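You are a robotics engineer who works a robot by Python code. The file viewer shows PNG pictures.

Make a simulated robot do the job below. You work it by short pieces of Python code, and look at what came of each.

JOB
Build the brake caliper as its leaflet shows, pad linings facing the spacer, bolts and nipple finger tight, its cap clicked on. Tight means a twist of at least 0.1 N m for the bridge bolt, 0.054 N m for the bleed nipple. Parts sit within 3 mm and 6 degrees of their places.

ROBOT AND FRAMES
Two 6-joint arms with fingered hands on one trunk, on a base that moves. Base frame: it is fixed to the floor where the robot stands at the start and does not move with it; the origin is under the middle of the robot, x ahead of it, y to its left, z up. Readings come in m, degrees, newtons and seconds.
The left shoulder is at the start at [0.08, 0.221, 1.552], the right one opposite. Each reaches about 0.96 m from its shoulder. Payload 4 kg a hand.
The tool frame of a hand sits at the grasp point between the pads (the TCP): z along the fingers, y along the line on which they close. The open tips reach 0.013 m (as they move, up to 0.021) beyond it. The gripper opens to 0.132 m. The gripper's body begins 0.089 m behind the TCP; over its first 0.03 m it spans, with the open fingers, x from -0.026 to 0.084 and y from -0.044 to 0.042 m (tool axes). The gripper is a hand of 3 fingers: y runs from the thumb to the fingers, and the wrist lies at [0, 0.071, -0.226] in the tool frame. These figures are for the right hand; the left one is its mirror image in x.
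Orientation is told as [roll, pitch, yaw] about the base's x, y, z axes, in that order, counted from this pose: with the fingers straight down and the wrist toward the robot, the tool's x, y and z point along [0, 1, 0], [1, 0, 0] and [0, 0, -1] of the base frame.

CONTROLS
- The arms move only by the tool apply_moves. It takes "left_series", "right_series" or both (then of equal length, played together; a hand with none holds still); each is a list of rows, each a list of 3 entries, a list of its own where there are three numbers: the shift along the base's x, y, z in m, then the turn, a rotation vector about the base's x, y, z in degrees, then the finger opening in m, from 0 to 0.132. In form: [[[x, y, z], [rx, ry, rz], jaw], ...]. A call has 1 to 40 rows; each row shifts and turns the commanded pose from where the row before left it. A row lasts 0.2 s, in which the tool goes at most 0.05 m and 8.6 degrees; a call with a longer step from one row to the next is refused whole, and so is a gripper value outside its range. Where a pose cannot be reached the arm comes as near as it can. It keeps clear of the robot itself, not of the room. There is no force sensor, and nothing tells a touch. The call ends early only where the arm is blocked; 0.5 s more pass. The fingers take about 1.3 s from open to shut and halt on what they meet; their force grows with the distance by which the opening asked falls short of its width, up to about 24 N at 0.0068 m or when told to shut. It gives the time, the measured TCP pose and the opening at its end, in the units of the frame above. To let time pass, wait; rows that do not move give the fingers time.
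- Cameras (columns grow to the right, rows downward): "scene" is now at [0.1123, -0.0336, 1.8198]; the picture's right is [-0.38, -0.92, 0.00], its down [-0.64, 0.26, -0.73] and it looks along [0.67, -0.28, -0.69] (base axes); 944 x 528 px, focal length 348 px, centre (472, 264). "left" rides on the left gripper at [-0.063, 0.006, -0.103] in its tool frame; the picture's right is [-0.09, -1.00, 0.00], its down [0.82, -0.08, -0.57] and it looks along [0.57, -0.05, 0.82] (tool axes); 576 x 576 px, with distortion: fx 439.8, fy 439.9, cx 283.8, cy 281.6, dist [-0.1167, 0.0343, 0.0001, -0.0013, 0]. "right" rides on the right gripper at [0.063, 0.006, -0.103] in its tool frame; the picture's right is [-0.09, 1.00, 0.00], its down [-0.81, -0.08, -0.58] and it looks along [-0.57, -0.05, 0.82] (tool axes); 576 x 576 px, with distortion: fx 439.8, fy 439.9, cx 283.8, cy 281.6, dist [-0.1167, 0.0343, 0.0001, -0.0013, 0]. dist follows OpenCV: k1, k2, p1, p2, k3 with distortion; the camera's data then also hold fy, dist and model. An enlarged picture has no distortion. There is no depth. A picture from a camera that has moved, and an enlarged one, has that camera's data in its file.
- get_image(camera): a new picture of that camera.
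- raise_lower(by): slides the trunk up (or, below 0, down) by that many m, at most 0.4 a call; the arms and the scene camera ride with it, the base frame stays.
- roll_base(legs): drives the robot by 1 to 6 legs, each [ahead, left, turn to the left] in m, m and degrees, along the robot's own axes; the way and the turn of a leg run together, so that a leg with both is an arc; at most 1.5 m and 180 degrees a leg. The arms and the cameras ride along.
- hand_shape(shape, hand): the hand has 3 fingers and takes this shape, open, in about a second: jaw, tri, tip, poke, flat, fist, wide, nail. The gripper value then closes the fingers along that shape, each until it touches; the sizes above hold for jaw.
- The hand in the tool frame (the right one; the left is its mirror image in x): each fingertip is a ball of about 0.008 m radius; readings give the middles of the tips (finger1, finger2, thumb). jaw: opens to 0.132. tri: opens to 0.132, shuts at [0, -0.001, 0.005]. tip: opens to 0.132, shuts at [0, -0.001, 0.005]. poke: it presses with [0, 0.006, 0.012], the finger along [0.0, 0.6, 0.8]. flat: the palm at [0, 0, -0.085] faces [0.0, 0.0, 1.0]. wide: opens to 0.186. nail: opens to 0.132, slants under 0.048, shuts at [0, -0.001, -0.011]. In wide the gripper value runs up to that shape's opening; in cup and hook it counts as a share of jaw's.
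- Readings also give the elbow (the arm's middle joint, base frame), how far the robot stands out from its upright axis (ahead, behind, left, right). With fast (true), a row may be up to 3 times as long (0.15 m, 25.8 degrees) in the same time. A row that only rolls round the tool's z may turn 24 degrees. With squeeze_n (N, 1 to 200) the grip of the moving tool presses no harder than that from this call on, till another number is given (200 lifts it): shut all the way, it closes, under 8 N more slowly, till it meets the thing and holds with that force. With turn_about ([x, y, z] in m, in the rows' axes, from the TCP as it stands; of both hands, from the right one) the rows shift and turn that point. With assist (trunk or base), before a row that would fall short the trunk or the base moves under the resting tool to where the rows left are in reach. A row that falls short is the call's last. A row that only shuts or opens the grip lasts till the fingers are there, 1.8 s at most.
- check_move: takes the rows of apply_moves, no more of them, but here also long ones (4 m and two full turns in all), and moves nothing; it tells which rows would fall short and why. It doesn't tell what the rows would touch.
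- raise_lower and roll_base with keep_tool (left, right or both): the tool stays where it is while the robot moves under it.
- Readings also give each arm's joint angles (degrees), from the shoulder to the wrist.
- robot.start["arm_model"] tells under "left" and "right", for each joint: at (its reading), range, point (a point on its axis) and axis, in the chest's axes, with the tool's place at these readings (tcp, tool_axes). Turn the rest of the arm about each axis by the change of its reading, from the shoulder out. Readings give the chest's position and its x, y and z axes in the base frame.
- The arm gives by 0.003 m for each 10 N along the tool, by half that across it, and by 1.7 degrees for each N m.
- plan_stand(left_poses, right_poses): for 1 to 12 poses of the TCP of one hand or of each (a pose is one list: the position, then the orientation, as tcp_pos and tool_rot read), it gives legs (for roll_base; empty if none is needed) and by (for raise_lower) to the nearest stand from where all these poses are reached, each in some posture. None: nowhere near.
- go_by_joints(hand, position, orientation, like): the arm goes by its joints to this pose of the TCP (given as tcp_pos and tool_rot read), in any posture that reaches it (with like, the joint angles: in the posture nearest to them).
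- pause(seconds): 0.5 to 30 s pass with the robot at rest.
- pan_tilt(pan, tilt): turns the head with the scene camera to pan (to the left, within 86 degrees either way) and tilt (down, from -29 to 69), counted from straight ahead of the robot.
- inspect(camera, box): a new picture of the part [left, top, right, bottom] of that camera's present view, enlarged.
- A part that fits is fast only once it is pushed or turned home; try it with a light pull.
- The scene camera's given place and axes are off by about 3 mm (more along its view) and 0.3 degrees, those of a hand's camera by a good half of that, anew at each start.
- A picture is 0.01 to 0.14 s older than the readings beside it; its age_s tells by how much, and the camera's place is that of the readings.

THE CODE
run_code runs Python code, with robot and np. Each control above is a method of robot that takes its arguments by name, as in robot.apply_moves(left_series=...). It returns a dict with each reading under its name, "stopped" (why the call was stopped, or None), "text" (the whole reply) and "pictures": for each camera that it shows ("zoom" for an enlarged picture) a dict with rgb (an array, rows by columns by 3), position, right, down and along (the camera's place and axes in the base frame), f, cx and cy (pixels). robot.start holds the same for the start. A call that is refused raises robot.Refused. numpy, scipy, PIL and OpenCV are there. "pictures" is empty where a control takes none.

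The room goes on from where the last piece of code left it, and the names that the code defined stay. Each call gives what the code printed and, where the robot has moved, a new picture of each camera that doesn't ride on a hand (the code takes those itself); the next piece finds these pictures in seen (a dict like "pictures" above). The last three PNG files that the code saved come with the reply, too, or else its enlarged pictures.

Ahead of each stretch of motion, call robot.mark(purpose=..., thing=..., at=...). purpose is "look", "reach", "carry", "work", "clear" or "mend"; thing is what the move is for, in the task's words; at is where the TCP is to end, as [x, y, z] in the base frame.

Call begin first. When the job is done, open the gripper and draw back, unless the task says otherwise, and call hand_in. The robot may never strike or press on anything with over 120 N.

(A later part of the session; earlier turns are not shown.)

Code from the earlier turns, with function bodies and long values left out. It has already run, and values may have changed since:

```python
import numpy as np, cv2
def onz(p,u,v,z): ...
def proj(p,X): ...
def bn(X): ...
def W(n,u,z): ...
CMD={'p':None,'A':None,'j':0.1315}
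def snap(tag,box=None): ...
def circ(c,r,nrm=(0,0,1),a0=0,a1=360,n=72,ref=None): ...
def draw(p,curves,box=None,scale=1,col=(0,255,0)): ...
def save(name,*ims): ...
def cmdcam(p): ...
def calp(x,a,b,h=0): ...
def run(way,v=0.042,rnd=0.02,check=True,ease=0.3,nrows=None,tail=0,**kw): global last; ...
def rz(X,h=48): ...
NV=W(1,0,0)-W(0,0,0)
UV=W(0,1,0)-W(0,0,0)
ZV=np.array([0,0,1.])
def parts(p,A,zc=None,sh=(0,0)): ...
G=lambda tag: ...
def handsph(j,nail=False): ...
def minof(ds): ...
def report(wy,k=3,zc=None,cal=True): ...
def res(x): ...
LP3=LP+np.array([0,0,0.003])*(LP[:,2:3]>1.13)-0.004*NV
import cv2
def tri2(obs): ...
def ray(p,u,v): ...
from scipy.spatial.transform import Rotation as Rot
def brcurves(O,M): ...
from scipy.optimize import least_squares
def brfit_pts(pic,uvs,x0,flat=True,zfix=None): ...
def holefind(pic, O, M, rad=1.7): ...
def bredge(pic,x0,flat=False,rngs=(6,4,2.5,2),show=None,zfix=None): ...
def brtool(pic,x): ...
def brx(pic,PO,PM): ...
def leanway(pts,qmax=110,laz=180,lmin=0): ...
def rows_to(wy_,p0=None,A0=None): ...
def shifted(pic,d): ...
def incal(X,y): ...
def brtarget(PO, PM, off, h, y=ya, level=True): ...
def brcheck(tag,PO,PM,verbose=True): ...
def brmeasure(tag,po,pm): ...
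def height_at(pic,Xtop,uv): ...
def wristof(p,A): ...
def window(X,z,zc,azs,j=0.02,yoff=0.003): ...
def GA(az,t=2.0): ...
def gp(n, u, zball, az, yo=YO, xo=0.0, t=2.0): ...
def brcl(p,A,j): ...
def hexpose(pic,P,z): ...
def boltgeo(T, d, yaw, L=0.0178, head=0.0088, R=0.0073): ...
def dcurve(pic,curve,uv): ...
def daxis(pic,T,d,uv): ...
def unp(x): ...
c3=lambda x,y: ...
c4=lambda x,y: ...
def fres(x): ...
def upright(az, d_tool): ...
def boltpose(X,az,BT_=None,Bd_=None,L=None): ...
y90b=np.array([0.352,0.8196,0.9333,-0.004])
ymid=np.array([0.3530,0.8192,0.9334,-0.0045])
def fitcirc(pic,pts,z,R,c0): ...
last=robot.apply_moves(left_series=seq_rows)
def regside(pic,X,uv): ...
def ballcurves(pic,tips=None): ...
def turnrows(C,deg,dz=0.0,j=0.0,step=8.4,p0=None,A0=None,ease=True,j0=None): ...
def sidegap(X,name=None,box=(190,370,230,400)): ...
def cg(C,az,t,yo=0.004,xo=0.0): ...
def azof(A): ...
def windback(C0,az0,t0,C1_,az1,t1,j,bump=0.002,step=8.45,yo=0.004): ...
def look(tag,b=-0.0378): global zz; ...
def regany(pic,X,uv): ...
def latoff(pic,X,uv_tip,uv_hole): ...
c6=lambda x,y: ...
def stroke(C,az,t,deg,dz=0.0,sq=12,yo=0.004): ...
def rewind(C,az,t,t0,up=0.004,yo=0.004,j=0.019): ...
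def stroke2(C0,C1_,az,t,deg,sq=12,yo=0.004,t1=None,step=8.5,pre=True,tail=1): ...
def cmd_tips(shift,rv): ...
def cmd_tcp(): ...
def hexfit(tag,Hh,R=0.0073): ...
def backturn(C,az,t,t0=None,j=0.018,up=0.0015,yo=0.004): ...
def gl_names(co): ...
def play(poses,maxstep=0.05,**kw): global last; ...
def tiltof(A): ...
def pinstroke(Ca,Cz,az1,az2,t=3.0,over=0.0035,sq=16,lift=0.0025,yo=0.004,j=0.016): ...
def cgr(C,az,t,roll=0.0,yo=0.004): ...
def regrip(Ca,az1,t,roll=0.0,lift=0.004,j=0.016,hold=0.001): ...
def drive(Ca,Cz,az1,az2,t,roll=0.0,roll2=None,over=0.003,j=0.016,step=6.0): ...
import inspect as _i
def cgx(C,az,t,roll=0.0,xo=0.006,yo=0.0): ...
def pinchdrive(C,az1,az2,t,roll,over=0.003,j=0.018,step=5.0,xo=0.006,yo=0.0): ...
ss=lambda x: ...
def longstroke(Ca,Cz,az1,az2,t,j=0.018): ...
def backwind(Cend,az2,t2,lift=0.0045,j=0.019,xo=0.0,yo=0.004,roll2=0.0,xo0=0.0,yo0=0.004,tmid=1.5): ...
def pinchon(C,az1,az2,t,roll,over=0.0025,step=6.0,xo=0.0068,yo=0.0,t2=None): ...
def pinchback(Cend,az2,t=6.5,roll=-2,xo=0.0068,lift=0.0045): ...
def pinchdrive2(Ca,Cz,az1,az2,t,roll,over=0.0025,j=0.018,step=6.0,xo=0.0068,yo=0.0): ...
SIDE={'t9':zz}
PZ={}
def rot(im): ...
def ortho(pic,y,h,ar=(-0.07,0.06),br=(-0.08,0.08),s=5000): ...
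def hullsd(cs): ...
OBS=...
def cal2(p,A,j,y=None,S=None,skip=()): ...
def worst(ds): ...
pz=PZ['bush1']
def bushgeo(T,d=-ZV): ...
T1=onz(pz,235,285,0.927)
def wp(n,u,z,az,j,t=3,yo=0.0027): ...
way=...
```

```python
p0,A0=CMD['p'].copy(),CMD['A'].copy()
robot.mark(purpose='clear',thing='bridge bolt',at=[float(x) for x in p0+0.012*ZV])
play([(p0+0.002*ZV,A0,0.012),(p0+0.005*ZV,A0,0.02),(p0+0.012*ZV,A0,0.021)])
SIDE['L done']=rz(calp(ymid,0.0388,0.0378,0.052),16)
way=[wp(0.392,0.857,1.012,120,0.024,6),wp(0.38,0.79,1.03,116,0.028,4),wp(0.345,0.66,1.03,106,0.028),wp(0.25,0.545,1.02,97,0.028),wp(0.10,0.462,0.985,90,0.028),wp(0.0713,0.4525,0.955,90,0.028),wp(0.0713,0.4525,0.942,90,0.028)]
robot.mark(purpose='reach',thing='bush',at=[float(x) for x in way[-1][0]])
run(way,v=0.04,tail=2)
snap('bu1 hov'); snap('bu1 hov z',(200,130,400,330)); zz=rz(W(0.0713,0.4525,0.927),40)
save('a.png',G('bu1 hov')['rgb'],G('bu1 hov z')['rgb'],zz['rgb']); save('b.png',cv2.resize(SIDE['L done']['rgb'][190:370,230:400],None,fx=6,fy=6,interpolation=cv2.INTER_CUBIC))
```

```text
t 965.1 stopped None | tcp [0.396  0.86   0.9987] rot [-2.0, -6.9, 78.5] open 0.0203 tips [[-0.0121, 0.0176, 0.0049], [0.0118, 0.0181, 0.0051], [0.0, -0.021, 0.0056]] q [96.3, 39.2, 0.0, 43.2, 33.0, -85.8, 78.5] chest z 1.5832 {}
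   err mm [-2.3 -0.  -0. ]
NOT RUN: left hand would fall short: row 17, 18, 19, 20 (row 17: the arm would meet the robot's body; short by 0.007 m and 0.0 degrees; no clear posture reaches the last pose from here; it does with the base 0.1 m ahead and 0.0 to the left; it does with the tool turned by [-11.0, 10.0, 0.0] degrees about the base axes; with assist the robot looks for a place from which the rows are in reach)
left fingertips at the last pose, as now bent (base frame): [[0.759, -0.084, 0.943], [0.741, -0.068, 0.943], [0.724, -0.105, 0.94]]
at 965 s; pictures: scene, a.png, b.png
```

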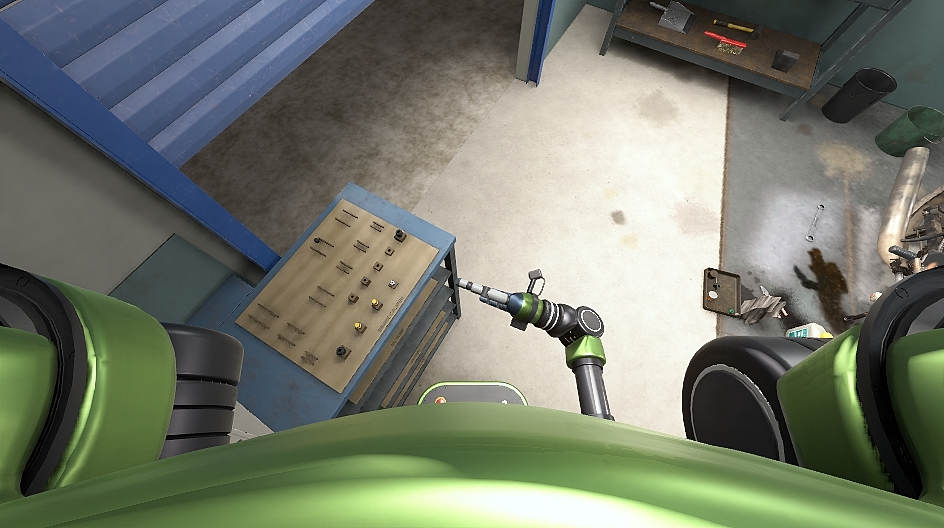

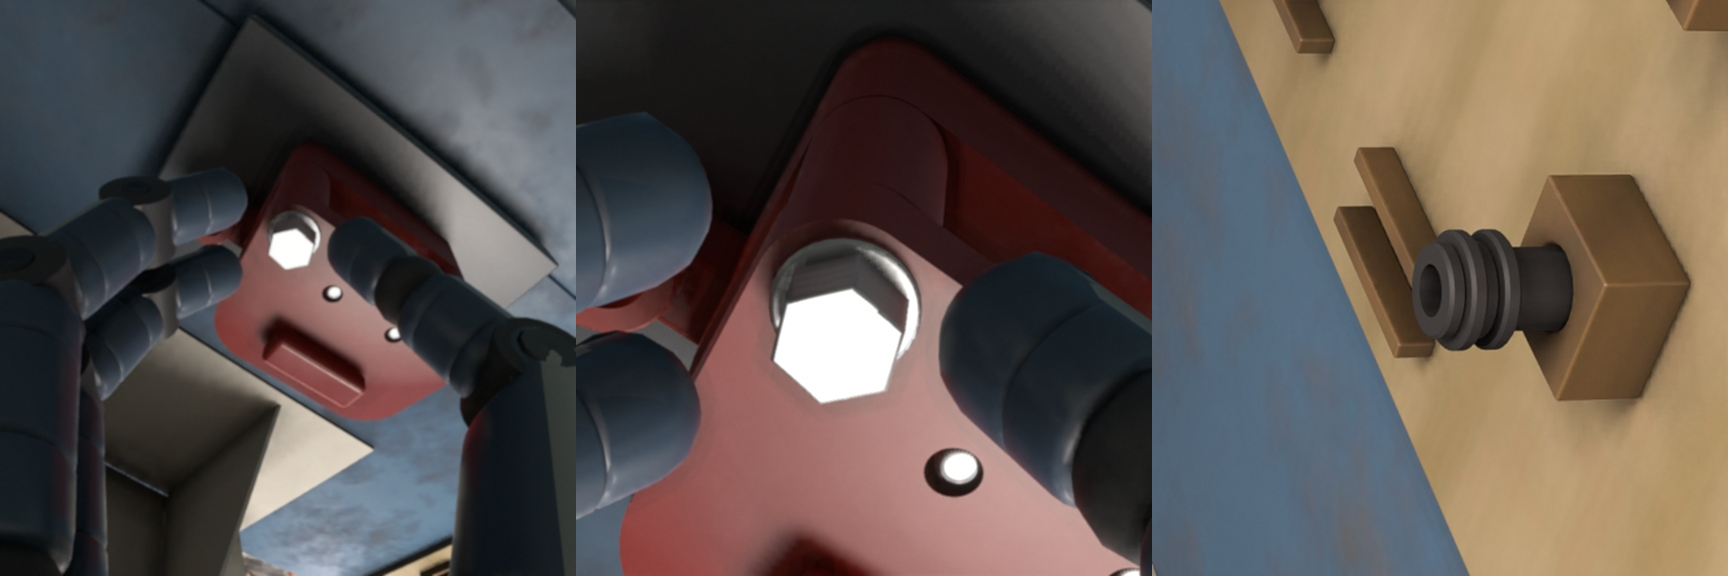

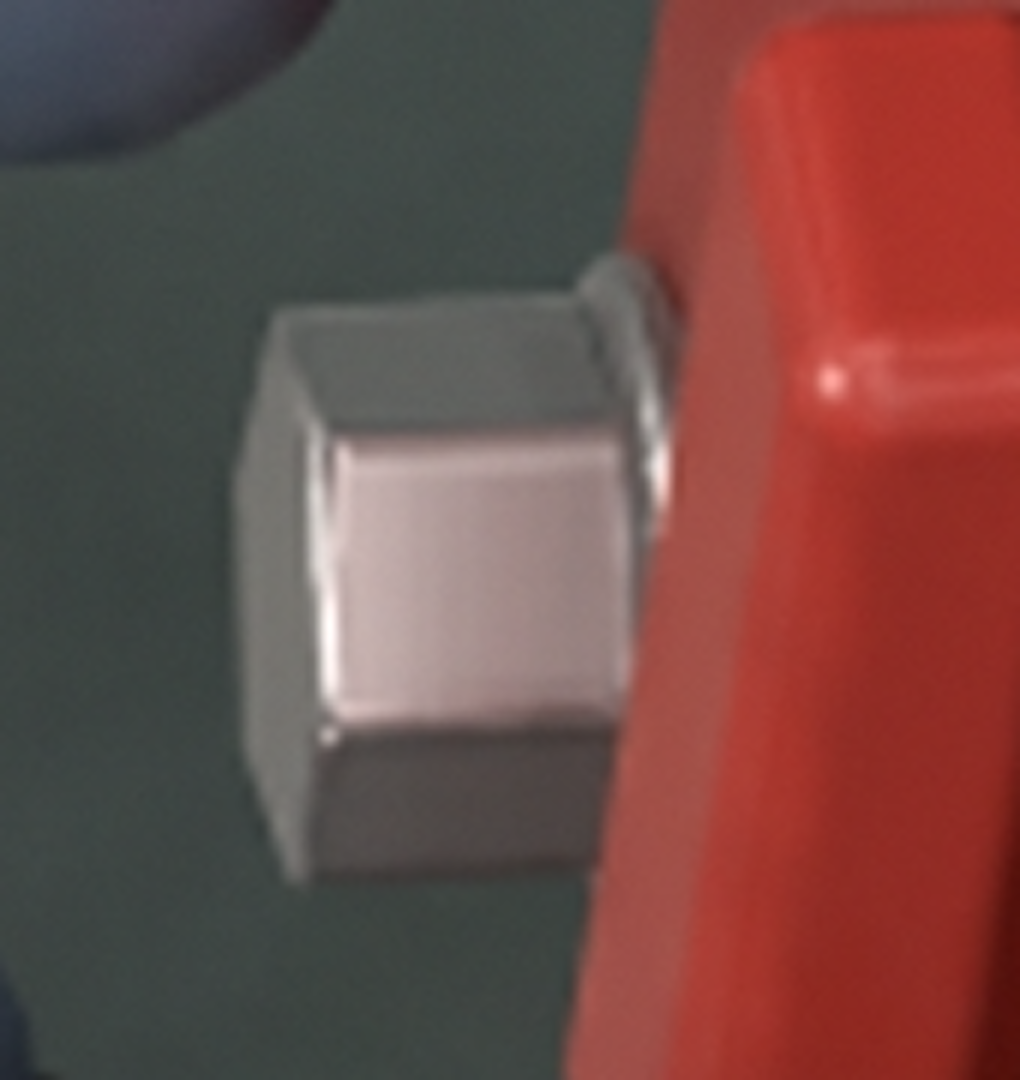

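```python
def chk(poses):
    rows=[]; p,A=CMD['p'],CMD['A']
    for q,B,j in poses:
        rows.append([[float(x) for x in q-p],[float(x) for x in Rot.from_matrix(B@A.T).as_rotvec(degrees=True)],float(j)]); p,A=q,B
    return robot.check_move(left_series=rows)['text']
for nm,(n_,u_) in (('bush1',(0.0713,0.4525)),('pinA',(0.0702,0.3786)),('pinB',(0.0702,0.305)),('nip',(0.066,0.2305)),('bush2',(0.14,0.09))):
    res=[]
    for az in (180,150,120,90,60,30,0,-30):
        ps=[wp(0.38,0.79,1.03,116,0.028,4),wp(0.33,0.62,1.02,106,0.028),wp(0.25,min(0.5,u_+0.1),0.97,90,0.028),wp(n_+0.06,u_,0.955,(az+90)/2,0.028),wp(n_,u_,0.955,az,0.028),wp(n_,u_,0.915,az,0.028)]
        t=chk(ps); k=t.find('(row'); res.append('%d:%s'%(az,'ok' if t.startswith('every') else t[k+1:k+45]))
    print(nm,res)
```

```text
bush1 ["180:row 5: the arm would meet the robot's body; ", "150:row 5: the arm would meet the robot's body; ", "120:row 5: the arm would meet the robot's body; ", "90:row 5: the arm would meet the robot's body; ", '60:ok', '30:row 5: joint 5 at its end (1 is at the shoul', '0:row 5: joint 5 at its end (1 is at the shoul', '-30:row 4: joint 5 at its end (1 is at the shoul']
pinA ['180:row 5: joint 6 at its end (1 is at the shoul', "150:row 5: the arm would meet the robot's body; ", "120:row 5: the arm would meet the robot's body; ", '90:ok', '60:ok', '30:ok', '0:row 5: joint 5 at its end (1 is at the shoul', '-30:row 5: joint 5 at its end (1 is at the shoul']
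pinB ['180:row 4: joint 6 at its end (1 is at the shoul', '150:row 5: joint 6 at its end (1 is at the shoul', '120:ok', '90:ok', '60:ok', '30:ok', '0:row 5: joint 5 at its end (1 is at the shoul', '-30:row 5: joint 5 at its end (1 is at the shoul']
nip ['180:row 4: joint 6 at its end (1 is at the shoul', '150:row 5: joint 6 at its end (1 is at the shoul', '120:row 5: joint 6 at its end (1 is at the shoul', '90:ok', '60:ok', '30:ok', '0:ok', '-30:row 5: joint 5 at its end (1 is at the shoul']
bush2 ['180:row 4: joint 6 at its end (1 is at the shoul', '150:row 5: joint 6 at its end (1 is at the shoul', '120:row 5: joint 6 at its end (1 is at the shoul', '90:ok', '60:ok', '30:ok', '0:ok', '-30:ok']
at 965 s; pictures: scene
```

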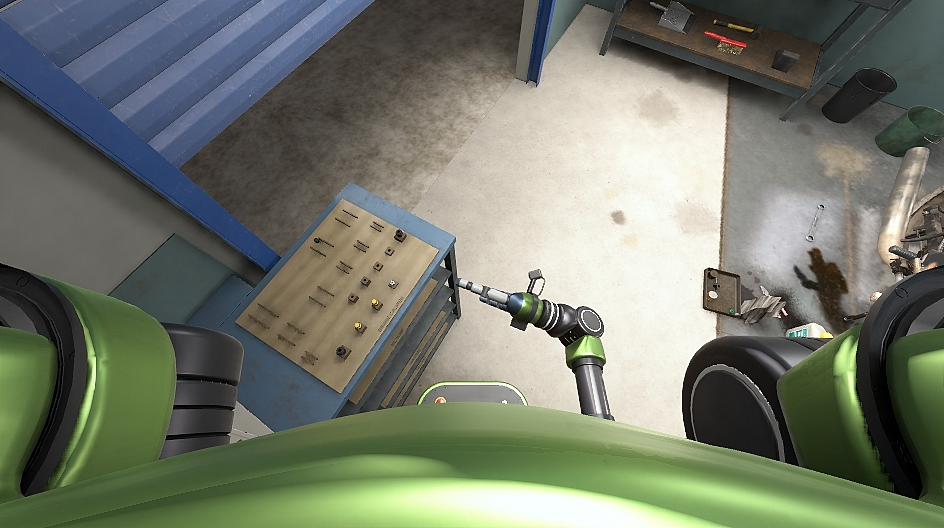

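```python
way=[wp(0.392,0.857,1.012,120,0.024,6),wp(0.38,0.79,1.03,116,0.028,4),wp(0.345,0.66,1.03,104,0.028),wp(0.25,0.545,1.01,88,0.028),wp(0.11,0.467,0.972,66,0.028),wp(0.0713,0.4525,0.955,63,0.028),wp(0.0713,0.4525,0.942,63,0.028)]
report(way,2,cal=False)
robot.mark(purpose='reach',thing='bush',at=[float(x) for x in way[-1][0]])
if run(way,v=0.04,tail=2):
    snap('bu1 hov'); snap('bu1 hov z',(200,130,400,330)); zz=rz(W(0.0713,0.4525,0.927),40)
    save('a.png',G('bu1 hov')['rgb'],G('bu1 hov z')['rgb'],zz['rgb'])
```

```text
q6 [87, 89, 94, 97, 101, 103, 105, 106, 106, 103, 101, 99, 98, 97]
D [689, 685, 662, 640, 605, 575, 536, 503, 473, 453, 451, 450, 456, 461]
fore [72, 74, 64, 58, 47, 45, 54, 78, 88, 128, 139, 151, 150, 149]
NOT RUN: left hand would fall short: row 20 (row 20: the arm would meet the robot's body; short by 0.005 m and 0.0 degrees; no clear posture reaches the last pose from here; it does with the base 0.1 m ahead and 0.0 to the left; it does with the tool turned by [-6.0, 14.0, 0.0] degrees about the base axes; with assist the robot looks for a place from which the rows are in reach)
left fingertips at the last pose, as now bent (base frame): [[0.758, -0.093, 0.943], [0.75, -0.071, 0.943], [0.718, -0.096, 0.94]]
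at 965 s; pictures: scene
```

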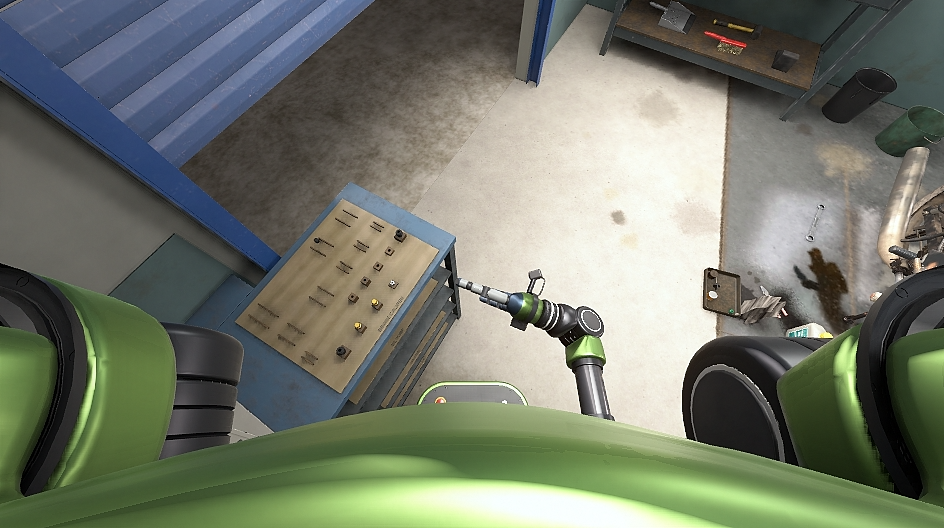

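```python
for az in (55,50,45):
    ps=[wp(0.38,0.79,1.03,116,0.028,4),wp(0.33,0.62,1.02,100,0.028),wp(0.25,0.545,1.0,80,0.028),wp(0.11,0.467,0.97,az+4,0.028)]+[wp(0.068,0.4525,z_,az,0.028) for z_ in (0.96,0.95,0.94,0.93,0.92,0.912)]
    print(az,chk(ps)[:150],[int(parts(p,A)['q6']) for p,A,_ in ps])
```

```text
55 every row is in reach
left fingertips at the last pose, as now bent (base frame): [[0.755, -0.093, 0.913], [0.749, -0.07, 0.913], [0.714, -0.091, 0.91 [97, 102, 109, 107, 104, 102, 101, 100, 98, 97]
50 every row is in reach
left fingertips at the last pose, as now bent (base frame): [[0.754, -0.095, 0.913], [0.75, -0.071, 0.913], [0.714, -0.089, 0.91 [97, 102, 109, 110, 106, 105, 104, 102, 101, 100]
45 every row is in reach
left fingertips at the last pose, as now bent (base frame): [[0.753, -0.096, 0.913], [0.752, -0.072, 0.913], [0.714, -0.087, 0.9 [97, 102, 109, 112, 109, 108, 106, 105, 103, 102]
at 965 s; pictures: scene
```

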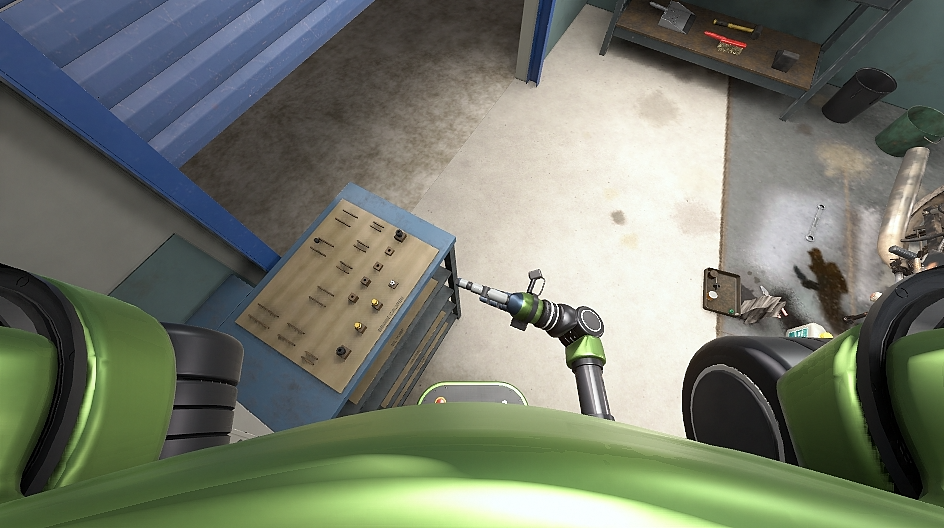

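```python
way=[wp(0.392,0.857,1.012,120,0.024,6),wp(0.38,0.79,1.03,116,0.028,4),wp(0.345,0.66,1.025,102,0.028),wp(0.25,0.545,1.0,82,0.028),wp(0.11,0.467,0.968,56,0.028),wp(0.0713,0.4525,0.955,50,0.028),wp(0.0713,0.4525,0.942,50,0.028)]
robot.mark(purpose='reach',thing='bush',at=[float(x) for x in way[-1][0]])
if run(way,v=0.04,tail=2):
    snap('bu1 hov'); snap('bu1 hov z',(200,130,400,330)); zz=rz(W(0.0713,0.4525,0.927),40)
    save('a.png',G('bu1 hov')['rgb'],G('bu1 hov z')['rgb'],zz['rgb'])
```

```text
t 970.5 stopped None | tcp [0.0686 0.4486 0.9467] rot [-0.1, -3.4, 8.9] open 0.0273 tips [[-0.0121, 0.0222, 0.0067], [0.0119, 0.0212, 0.0062], [0.0007, -0.0229, 0.0042]] q [48.8, -23.5, 0.0, 111.8, 32.7, -105.5, 64.6] chest z 1.5832 {}
   err mm (n,u,z) [-0.8 -1.6  0.8] rows 22
at 970 s; pictures: scene, a.png
```

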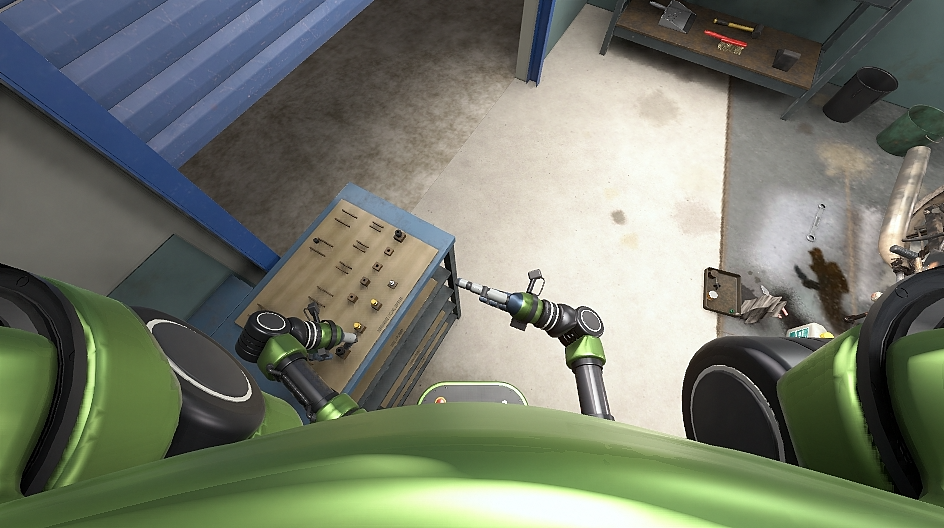

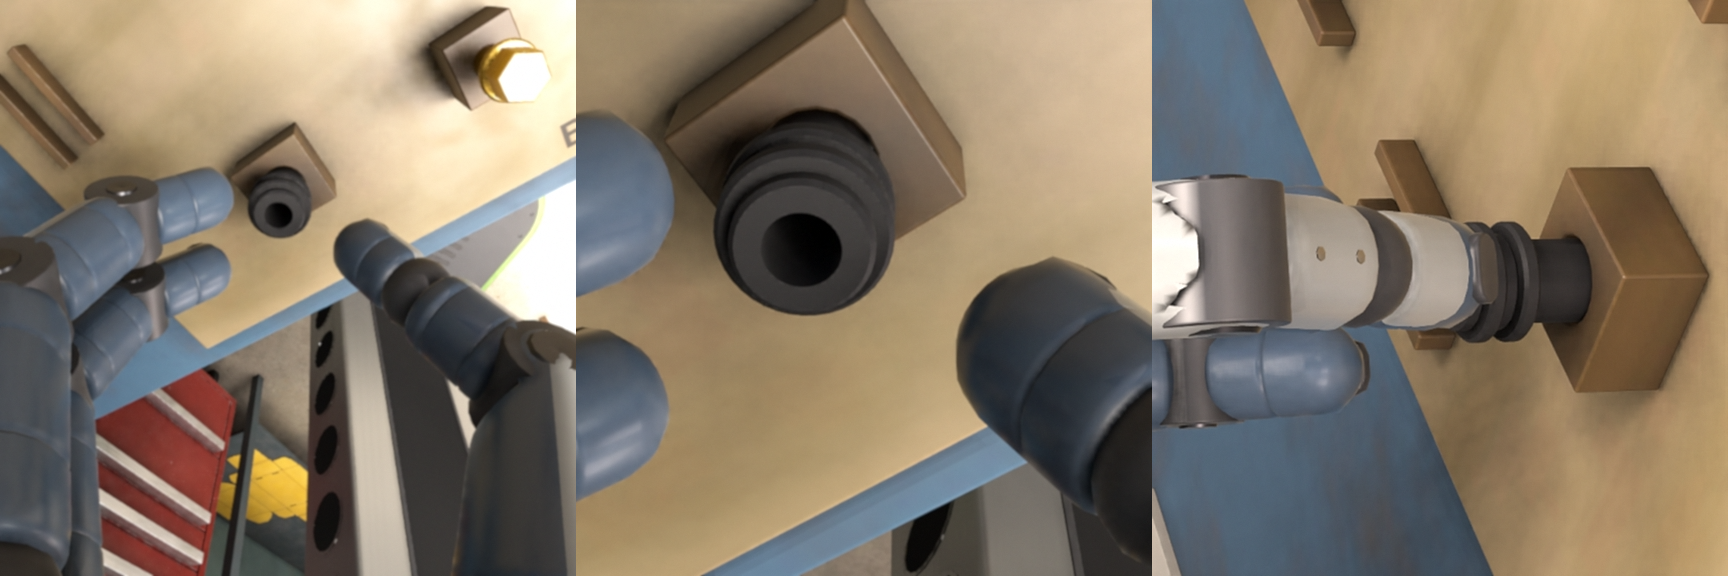

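```python
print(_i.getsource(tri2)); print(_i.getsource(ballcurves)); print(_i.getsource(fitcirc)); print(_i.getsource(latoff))
g=G('bu1 hov z')
for z_ in (0.925,0.927,0.929):
    P=[bn(onz(g,*q,z_)) for q in [(157,245),(293,247),(225,184),(225,306)]]; print(z_,bn(onz(g,225,248,z_)),bn(onz(cmdcam(g),225,248,z_)),np.linalg.norm(P[0]-P[1]))
print(tri2(g,(225,248),PZ['bush1'],(235,285)))
save('a.png',draw(zz,ballcurves(g,zz) if len(_i.signature(ballcurves).parameters)==2 else [],scale=2))
```

```text
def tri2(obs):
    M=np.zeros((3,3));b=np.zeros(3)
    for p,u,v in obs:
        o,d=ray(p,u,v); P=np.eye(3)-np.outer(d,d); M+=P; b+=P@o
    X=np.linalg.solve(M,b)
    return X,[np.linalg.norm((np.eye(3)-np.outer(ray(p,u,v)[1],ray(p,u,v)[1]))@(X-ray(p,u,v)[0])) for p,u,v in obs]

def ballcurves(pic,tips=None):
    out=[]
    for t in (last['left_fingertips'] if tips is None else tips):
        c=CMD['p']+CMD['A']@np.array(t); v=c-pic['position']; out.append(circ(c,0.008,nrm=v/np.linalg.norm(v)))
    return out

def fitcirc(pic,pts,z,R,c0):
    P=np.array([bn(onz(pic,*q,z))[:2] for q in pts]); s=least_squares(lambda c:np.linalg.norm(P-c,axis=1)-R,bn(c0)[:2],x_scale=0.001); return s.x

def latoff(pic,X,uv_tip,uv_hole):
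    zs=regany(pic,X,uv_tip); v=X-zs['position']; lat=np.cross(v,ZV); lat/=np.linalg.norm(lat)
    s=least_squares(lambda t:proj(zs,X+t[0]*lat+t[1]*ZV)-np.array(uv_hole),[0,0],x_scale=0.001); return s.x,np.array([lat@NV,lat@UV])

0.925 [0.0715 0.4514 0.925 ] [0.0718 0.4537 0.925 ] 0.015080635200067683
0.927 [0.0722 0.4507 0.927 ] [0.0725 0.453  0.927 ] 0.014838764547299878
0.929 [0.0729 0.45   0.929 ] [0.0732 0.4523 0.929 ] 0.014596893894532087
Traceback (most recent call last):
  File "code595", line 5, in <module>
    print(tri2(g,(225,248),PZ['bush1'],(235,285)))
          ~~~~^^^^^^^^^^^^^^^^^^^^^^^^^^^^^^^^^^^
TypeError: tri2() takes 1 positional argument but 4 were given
at 970 s; pictures: none, as the robot has not moved
```

```python
way=[wp(0.0722,0.4522,0.932,50,0.025),wp(0.0722,0.4522,0.9188,50,0.024)]
robot.mark(purpose='reach',thing='bush',at=[float(x) for x in way[-1][0]])
run(way,v=0.01,tail=1)
snap('bu1 low z',(190,150,390,350)); zz=rz(W(0.0713,0.4525,0.920),30)
save('a.png',np.clip(G('bu1 low z')['rgb']*1.3,0,255).astype(np.uint8),draw(zz,ballcurves(zz)),zz['rgb'])
```

```text
t 971.7 stopped None | tcp [0.0701 0.4502 0.9247] rot [-0.1, -3.4, 8.9] open 0.0225 tips [[-0.012, 0.0204, 0.0056], [0.012, 0.0209, 0.005], [0.0003, -0.021, 0.0053]] q [48.9, -22.6, 0.0, 107.4, 32.2, -102.5, 62.6] chest z 1.5832 {}
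   err mm (n,u,z) [-0.3  0.2  2. ] rows 5
at 972 s; pictures: scene, a.png
```

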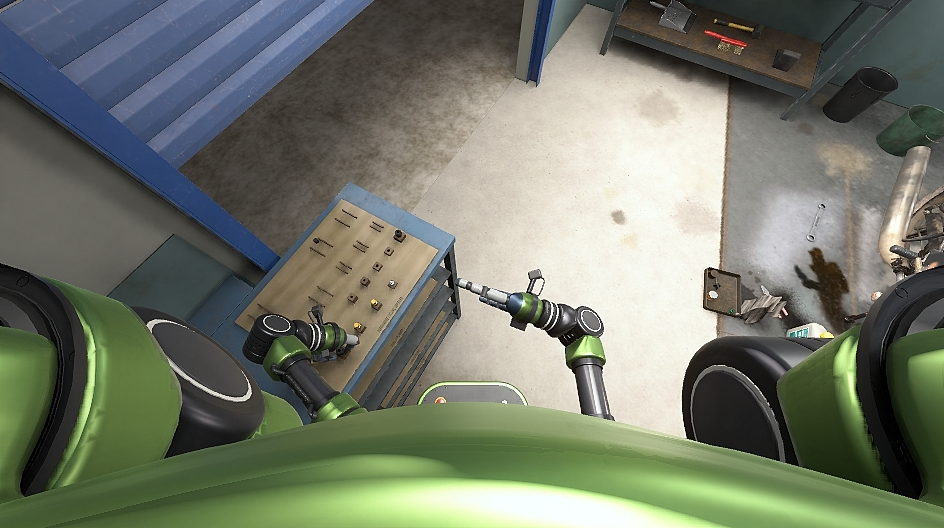

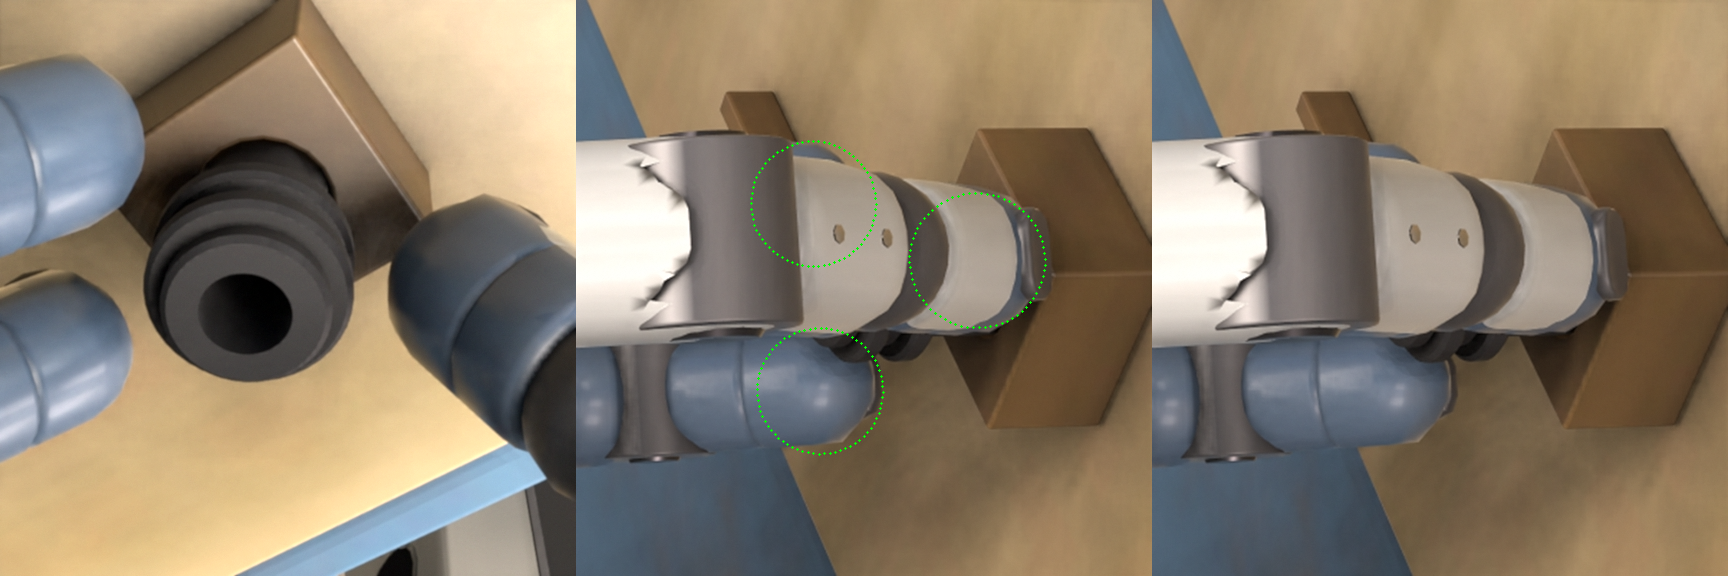

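```python
g=G('bu1 low z'); X=onz(g,245,313,0.927); Xt=g['A'].T@(X-g['tcp']); print(bn(X),'tool',np.round(Xt*1000,1))
Xg=g['A'].T@(X-0.007*ZV-g['tcp']); print('groove in tool',np.round(Xg*1000,1))
```

```text
[0.0717 0.4513 0.927 ] tool [-0.5  2.1 -2.2]
groove in tool [-0.4  1.6  4.8]
at 972 s; pictures: none, as the robot has not moved
```

```python
p0,A0=CMD['p'].copy(),CMD['A'].copy(); d=A0@np.array([-0.0003,-0.0007,0]); d[2]=0
play([(p0+d,A0,0.016),(p0+d,A0,0.0),(p0+d,A0,0.0)],squeeze_n=10)
snap('bu1 closed z',(190,150,390,350)); z0=rz(W(0.0713,0.4525,0.920),30)
p0=CMD['p'].copy()
robot.mark(purpose='carry',thing='bush',at=[float(x) for x in cg(calp(ymid,-0.002,0.0616,0.012),180,3,yo=0.0027)[0]])
play([(p0+z_*ZV,A0,0.0) for z_ in (0.002,0.006,0.012,0.019,0.025,0.028,0.028)])
snap('bu1 lifted z',(190,150,390,350)); zz=rz(W(0.0713,0.4525,0.93),30)
save('a.png',np.clip(G('bu1 closed z')['rgb']*1.3,0,255).astype(np.uint8),np.clip(G('bu1 lifted z')['rgb']*1.3,0,255).astype(np.uint8),zz['rgb'])
```

```text
t 973.4 stopped None | tcp [0.0689 0.4481 0.9228] rot [-0.1, -3.4, 8.9] open 0.0134 tips [[-0.0124, 0.0135, 0.0036], [0.0114, 0.0135, 0.0047], [0.0001, -0.0133, 0.0024]] q [48.6, -22.7, 0.0, 107.4, 32.3, -102.3, 62.7] chest z 1.5832 {}
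   err mm [-1.2 -1.1  0.1]
t 975.1 stopped None | tcp [0.0688 0.4501 0.9521] rot [-0.1, -3.4, 8.9] open 0.0124 tips [[-0.0121, 0.0141, 0.0047], [0.0114, 0.0135, 0.0047], [0.0001, -0.0133, 0.0024]] q [48.8, -23.4, 0.0, 112.7, 32.9, -106.2, 65.2] chest z 1.5832 {}
   err mm [-1.3  0.9  1.4]
at 975 s; pictures: scene, a.png
```

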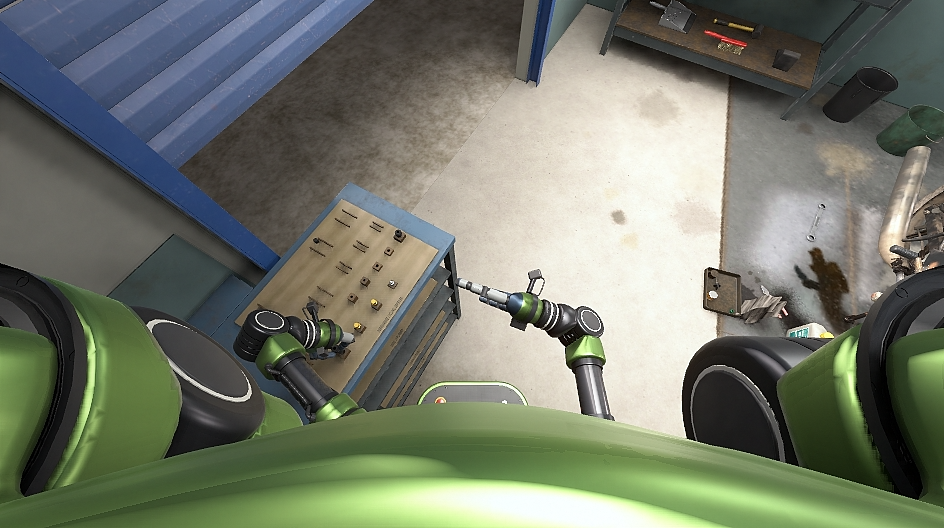

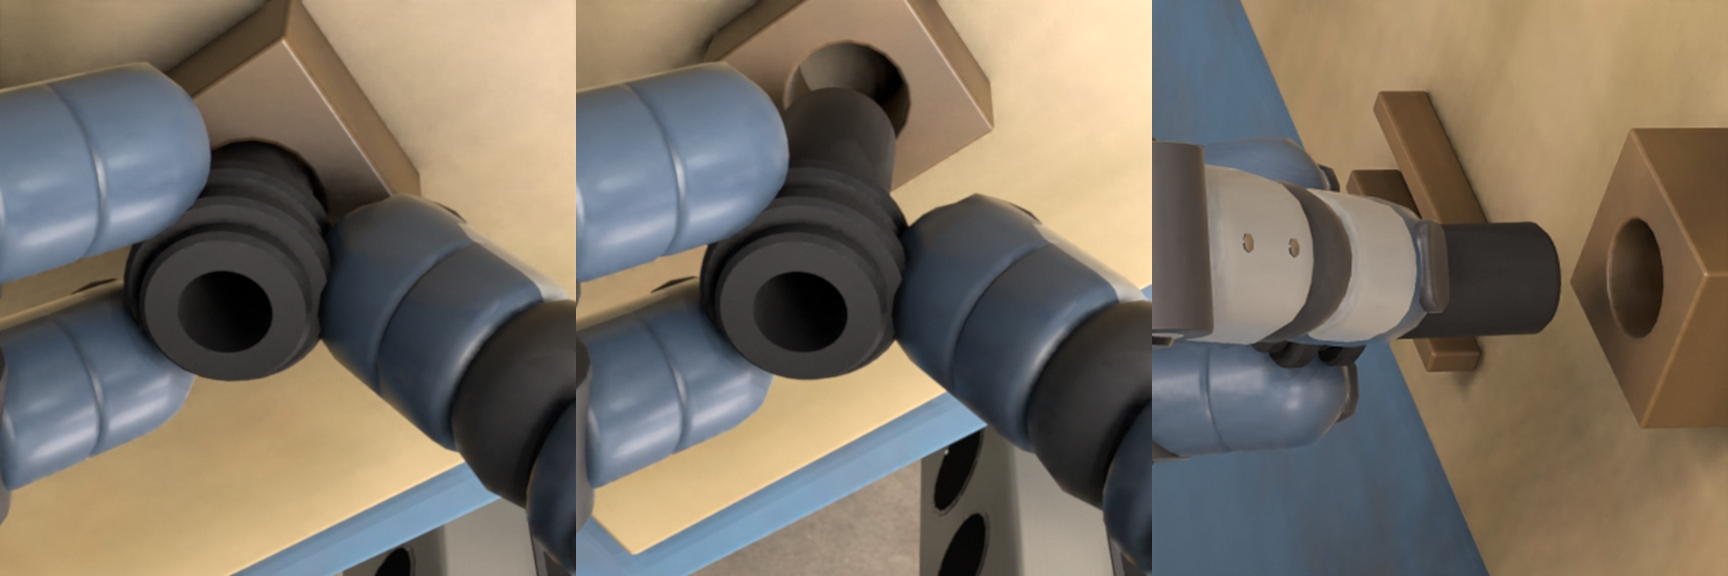

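```python
def bushgeo(T,d=-ZV,L=0.0366):
    return [circ(T,0.0042,nrm=d),circ(T,0.0075,nrm=d),circ(T+d*0.004,0.0099,nrm=d),circ(T+d*0.0105,0.0099,nrm=d),circ(T+d*(L-0.001),0.0069,nrm=d),circ(T+d*L,0.006,nrm=d)]
def axisfit(g,top_uv,ztop,tip_far,tip_sides,L,R):
    # top centre at tool depth ztop; tip circle (radius R, at length L) touches the given outline pixels
    p,A=g['tcp'],g['A']; o,dr=ray(g,*top_uv); t=((ztop-(A.T@(o-p))[2])/(A.T@dr)[2]); T=o+t*dr
    def res(x):
        d=A@np.array([x[0],x[1],1.0]); d/=np.linalg.norm(d); q=proj(g,circ(T+d*L,R,nrm=d))
        return [q[:,1].min()-tip_far,(q[:,0].max()-tip_sides[1]) if tip_sides[1] else (q[:,0].min()-tip_sides[0])]
    s_=least_squares(res,[0,0],x_scale=0.05,diff_step=None); d=np.array([*s_.x,1.0]); d/=np.linalg.norm(d)
    return A.T@(T-p),d
g=G('bu1 lifted z')
Tt,dt=axisfit(g,(224,312),-0.0040,88,(None,319),0.0356,0.0069)
print(np.round(Tt*1000,1),np.round(np.degrees(np.arcsin(dt[:2])),1),'world tilt',np.round(np.degrees(np.arcsin([(g['A']@dt)@NV,(g['A']@dt)@UV])),1))
T=g['tcp']+g['A']@Tt; d=g['A']@dt
save('a.png',draw(g,bushgeo(T,d),box=[60,40,400,420],scale=2),draw(zz,bushgeo(T,d),box=[60,130,560,510],scale=2))
```

```text
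[-2.3  5.4 -4. ] [-1.5 -4.7] world tilt [ 0.3 -2. ]
at 975 s; pictures: a.png
```

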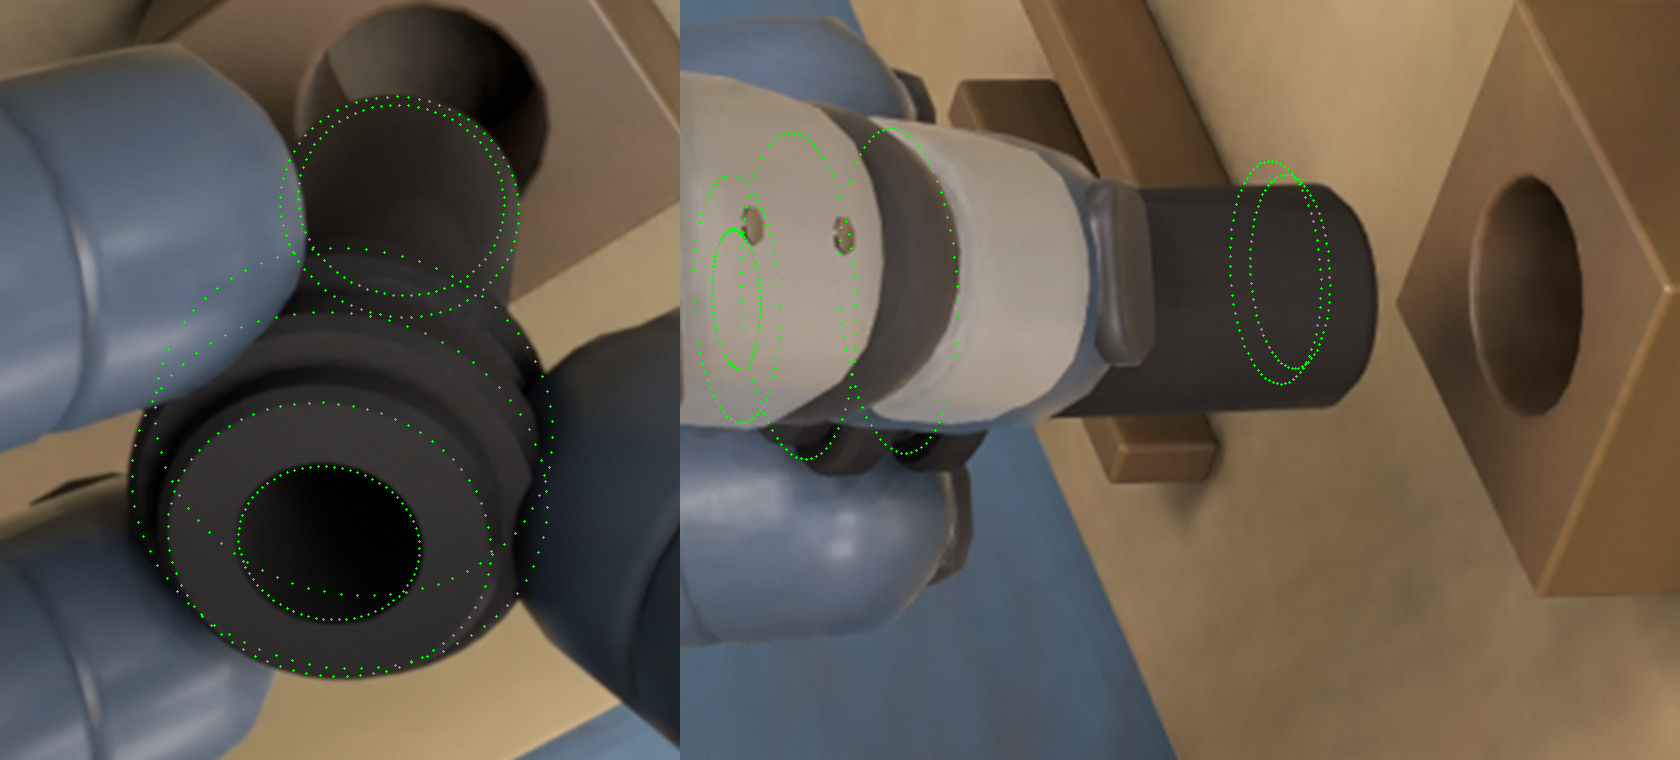

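```python
Tt,dt=axisfit(g,(224,312),-0.0014,88,(None,319),0.0356,0.0069)
print(np.round(Tt*1000,1),np.round(np.degrees(np.arcsin(dt[:2])),1),'world tilt',np.round(np.degrees(np.arcsin([(g['A']@dt)@NV,(g['A']@dt)@UV])),1),'tip',np.round((Tt+0.0366*dt)*1000,1))
T=g['tcp']+g['A']@Tt; d=g['A']@dt
save('a.png',draw(g,bushgeo(T,d),box=[60,40,400,420],scale=2),draw(zz,bushgeo(T,d),box=[60,130,560,510],scale=2))
```

```text
[-0.7  5.3 -1.4] [-2.5 -5. ] world tilt [ 0.9 -2.9] tip [-2.3  2.1 35. ]
at 975 s; pictures: a.png
```

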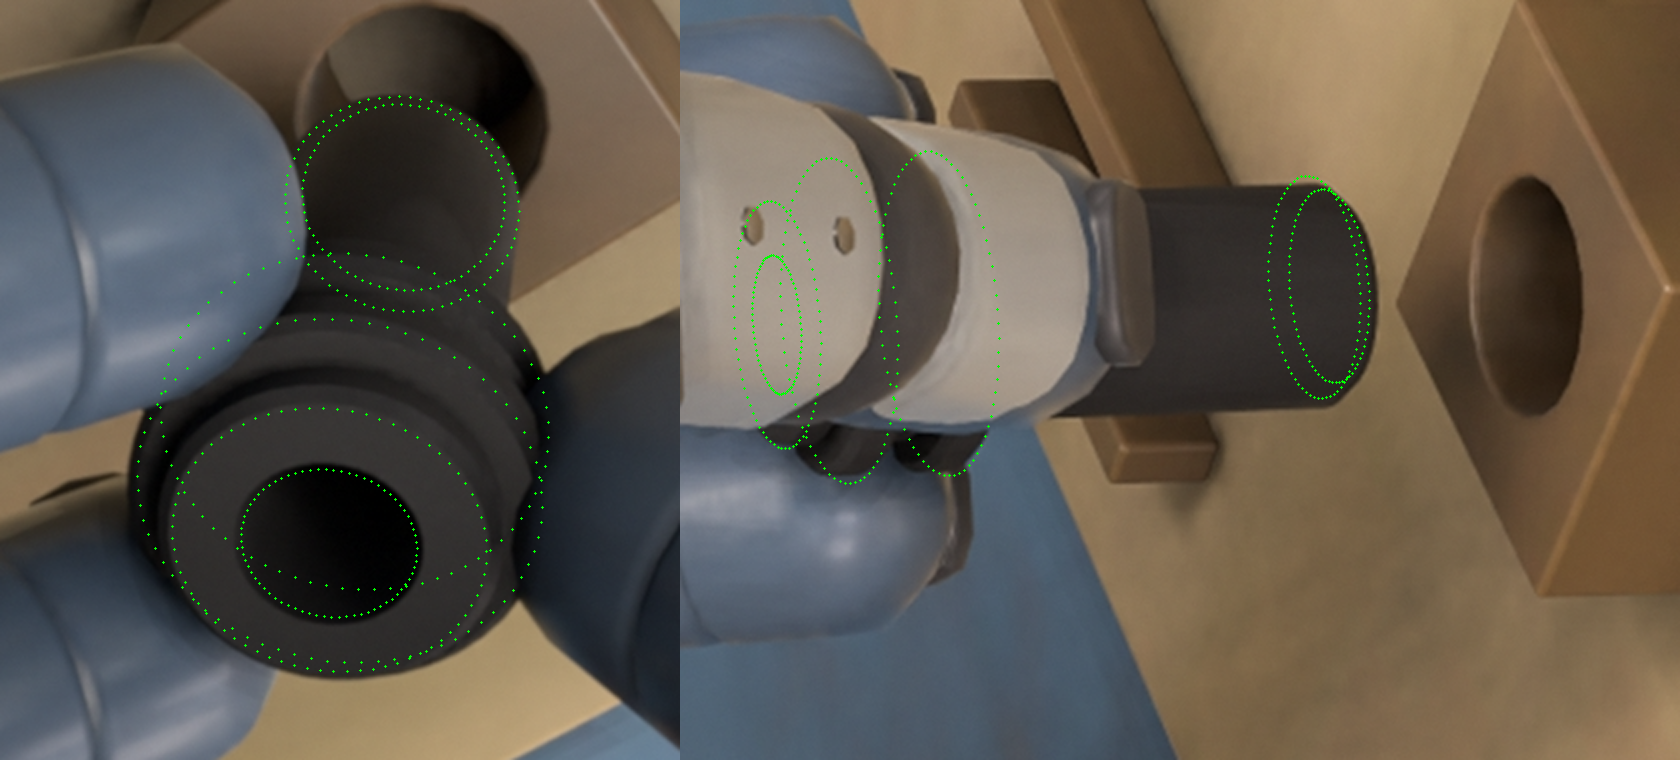

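```python
BT=np.array([-0.0008,0.0053,-0.0018]); Bd=np.array([-0.017,-0.087,1.0]); Bd/=np.linalg.norm(Bd); BL=0.0368
for b_,azs in ((0.0616,(180,175,32,40)),(-0.0616,(180,-32))):
    for az in azs:
        print(b_,az)
        ps=[boltpose(calp(ymid,-0.002,b_,-0.0041+dz),az)+(0.012,) for dz in (0.06,0.03,0.01,0,-0.01,-0.018,-0.025)]
        report(ps,1,cal=False); print([worst([cal2(*q,skip=('earL','earR'))]) for q in ps[2:]], 'wrist',wristof(*ps[-1][:2]))
```

```text
0.0616 180
q6 [68, 63, 59, 58, 56, 54, 53]
D [634, 650, 662, 667, 673, 678, 682]
fore [54, 37, 26, 21, 15, 11, 7]
['bridge 0.3 stack 2.8', 'stack 1.1 bridge 1.3', 'stack 1.1 bridge 4.0', 'stack 1.1 boot 1.3', 'house -3.4 boot -0.1'] wrist [0.3053 0.8839 1.1701]
0.0616 175
q6 [70, 65, 61, 60, 58, 56, 55]
D [637, 653, 664, 670, 676, 680, 685]
fore [55, 38, 27, 21, 16, 12, 9]
['postL 0.9 bridge 1.5', 'postL 0.1 bridge 0.9', 'bridge 0.1 postL 0.1', 'bridge 0.1 postL 0.1', 'house -2.7 postL 0.1'] wrist [0.3057 0.8879 1.1701]
0.0616 32
q6 [116, 106, None, None, None, None, None]
D [704, 718, None, None, None, None, None]
fore [96, 95, None, None, None, None, None]
['bridge 4.2 stack 8.5', 'bridge 5.0 stack 7.9', 'bridge 7.7 stack 7.9', 'house 4.9 boot 6.9', 'house 1.2 boot 6.5'] wrist [0.3919 0.9026 1.1701]
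0.0616 40
q6 [116, 105, None, None, None, None, None]
D [704, 719, None, None, None, None, None]
fore [98, 97, None, None, None, None, None]
['bridge 4.0 stack 5.8', 'bridge 4.0 stack 4.8', 'stack 4.8 bridge 5.4', 'house 3.1 boot 4.2', 'house -1.4 boot 3.3'] wrist [0.3885 0.9081 1.1701]
-0.0616 180
q6 [69, 64, 61, 59, 57, 56, 55]
D [578, 595, 607, 614, 620, 625, 630]
fore [42, 24, 12, 6, 0, -4, -8]
['bridge 2.0 stack 4.1', 'stack 2.8 bridge 3.0', 'stack 2.8 bridge 4.4', 'boot 2.6 stack 2.8', 'house -2.6 boot 1.6'] wrist [0.3047 0.7607 1.1701]
-0.0616 -32
q6 [114, 109, 106, 105, 103, 101, 100]
D [631, 647, 658, 664, 670, 675, 679]
fore [49, 38, 32, 28, 25, 23, 21]
['bridge 2.5 stack 6.9', 'bridge 3.3 stack 6.3', 'bridge 6.2 stack 6.3', 'house 3.8 boot 5.3', 'house -0.3 boot 4.9'] wrist [0.3881 0.7306 1.1701]
at 975 s; pictures: none, as the robot has not moved
```

```python
PS={'L180':cg(calp(ymid,-0.002,0.0616,0.008),180,5),'L32':cg(calp(ymid,-0.002,0.0616,0.008),32,5),'R-32':cg(calp(ymid,-0.002,-0.0616,0.008),-32,5),'R180':cg(calp(ymid,-0.002,-0.0616,0.008),180,5),
 'N-60':cg(calp(ymid,-0.0438,0,0.002),-60,5),'N-90':cg(calp(ymid,-0.0438,0,0.002),-90,5),'N-120':cg(calp(ymid,-0.0438,0,0.002),-120,5),'N90':cg(calp(ymid,-0.0438,0,0.002),90,5),'N120':cg(calp(ymid,-0.0438,0,0.002),120,5),'N180':cg(calp(ymid,-0.0438,0,0.002),180,5),
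 'bush2':cg(W(0.14,0.09,0.918),60,3),'cap':cg(W(0.355,0.231,0.90),120,3)}
print(list(PS))
for sh in ((0,0),(-0.02,0),(-0.035,0),(-0.05,0),(0,-0.04),(0,-0.07),(-0.02,-0.05),(0,-0.1),(0.03,-0.14)):
    o=[parts(p,A,1.583,sh) for p,A in PS.values()]
    print(sh,' '.join('%d/%d'%(min(x['fore'],x['wr'],x['hand'])*1000,x['D']*1000) if x else '--' for x in o))
print('LP3 range',np.round(np.array([bn(x) for x in LP3]).min(0),3),np.round(np.array([bn(x) for x in LP3]).max(0),3))
za=rz(calp(ymid,-0.002,0.0616,0.0),16); zb=rz(calp(ymid,-0.002,-0.0616,0.0),16); zc_=rz(calp(ymid,-0.02,0,0.01),32)
save('a.png',draw(za,[circ(calp(ymid,-0.002,0.0616,-0.0041),0.0072)]),draw(zb,[circ(calp(ymid,-0.002,-0.0616,-0.0041),0.0072)]),zc_['rgb'])
```

```text
['L180', 'L32', 'R-32', 'R180', 'N-60', 'N-90', 'N-120', 'N90', 'N120', 'N180', 'bush2', 'cap']
(0, 0) 10/676 -- 24/677 -5/624 0/654 -7/637 -11/624 5/675 -3/658 -12/625 309/658 244/687
(-0.02, 0) 14/689 -- 34/693 -2/638 5/668 -3/650 -9/637 10/688 0/670 -11/638 321/667 254/700
(-0.035, 0) 19/699 -- 45/704 0/648 10/679 0/661 -7/647 15/698 1/680 -9/647 330/674 264/710
(-0.05, 0) 25/709 -- 61/716 2/659 15/690 2/671 -5/657 21/708 4/690 -8/657 339/681 284/720
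(0, -0.04) 20/697 -- 37/690 -2/639 7/670 -2/652 -8/640 16/695 2/678 -9/644 319/634 260/672
(0, -0.07) 33/714 -- 49/700 1/651 14/683 2/665 -4/653 28/711 9/694 -6/659 329/618 274/663
(-0.02, -0.05) 33/715 -- 53/708 2/656 16/688 3/669 -4/657 28/713 8/695 -6/661 333/638 272/683
(0, -0.1) -- -- 65/712 6/665 24/697 8/679 0/668 -- 19/711 -2/675 341/602 289/655
(0.03, -0.14) -- -- 68/708 9/667 28/698 11/681 2/672 -- 30/719 0/682 343/568 303/625
LP3 range [0.046 0.678 0.884] [0.228 1.097 1.148]
at 975 s; pictures: a.png
```

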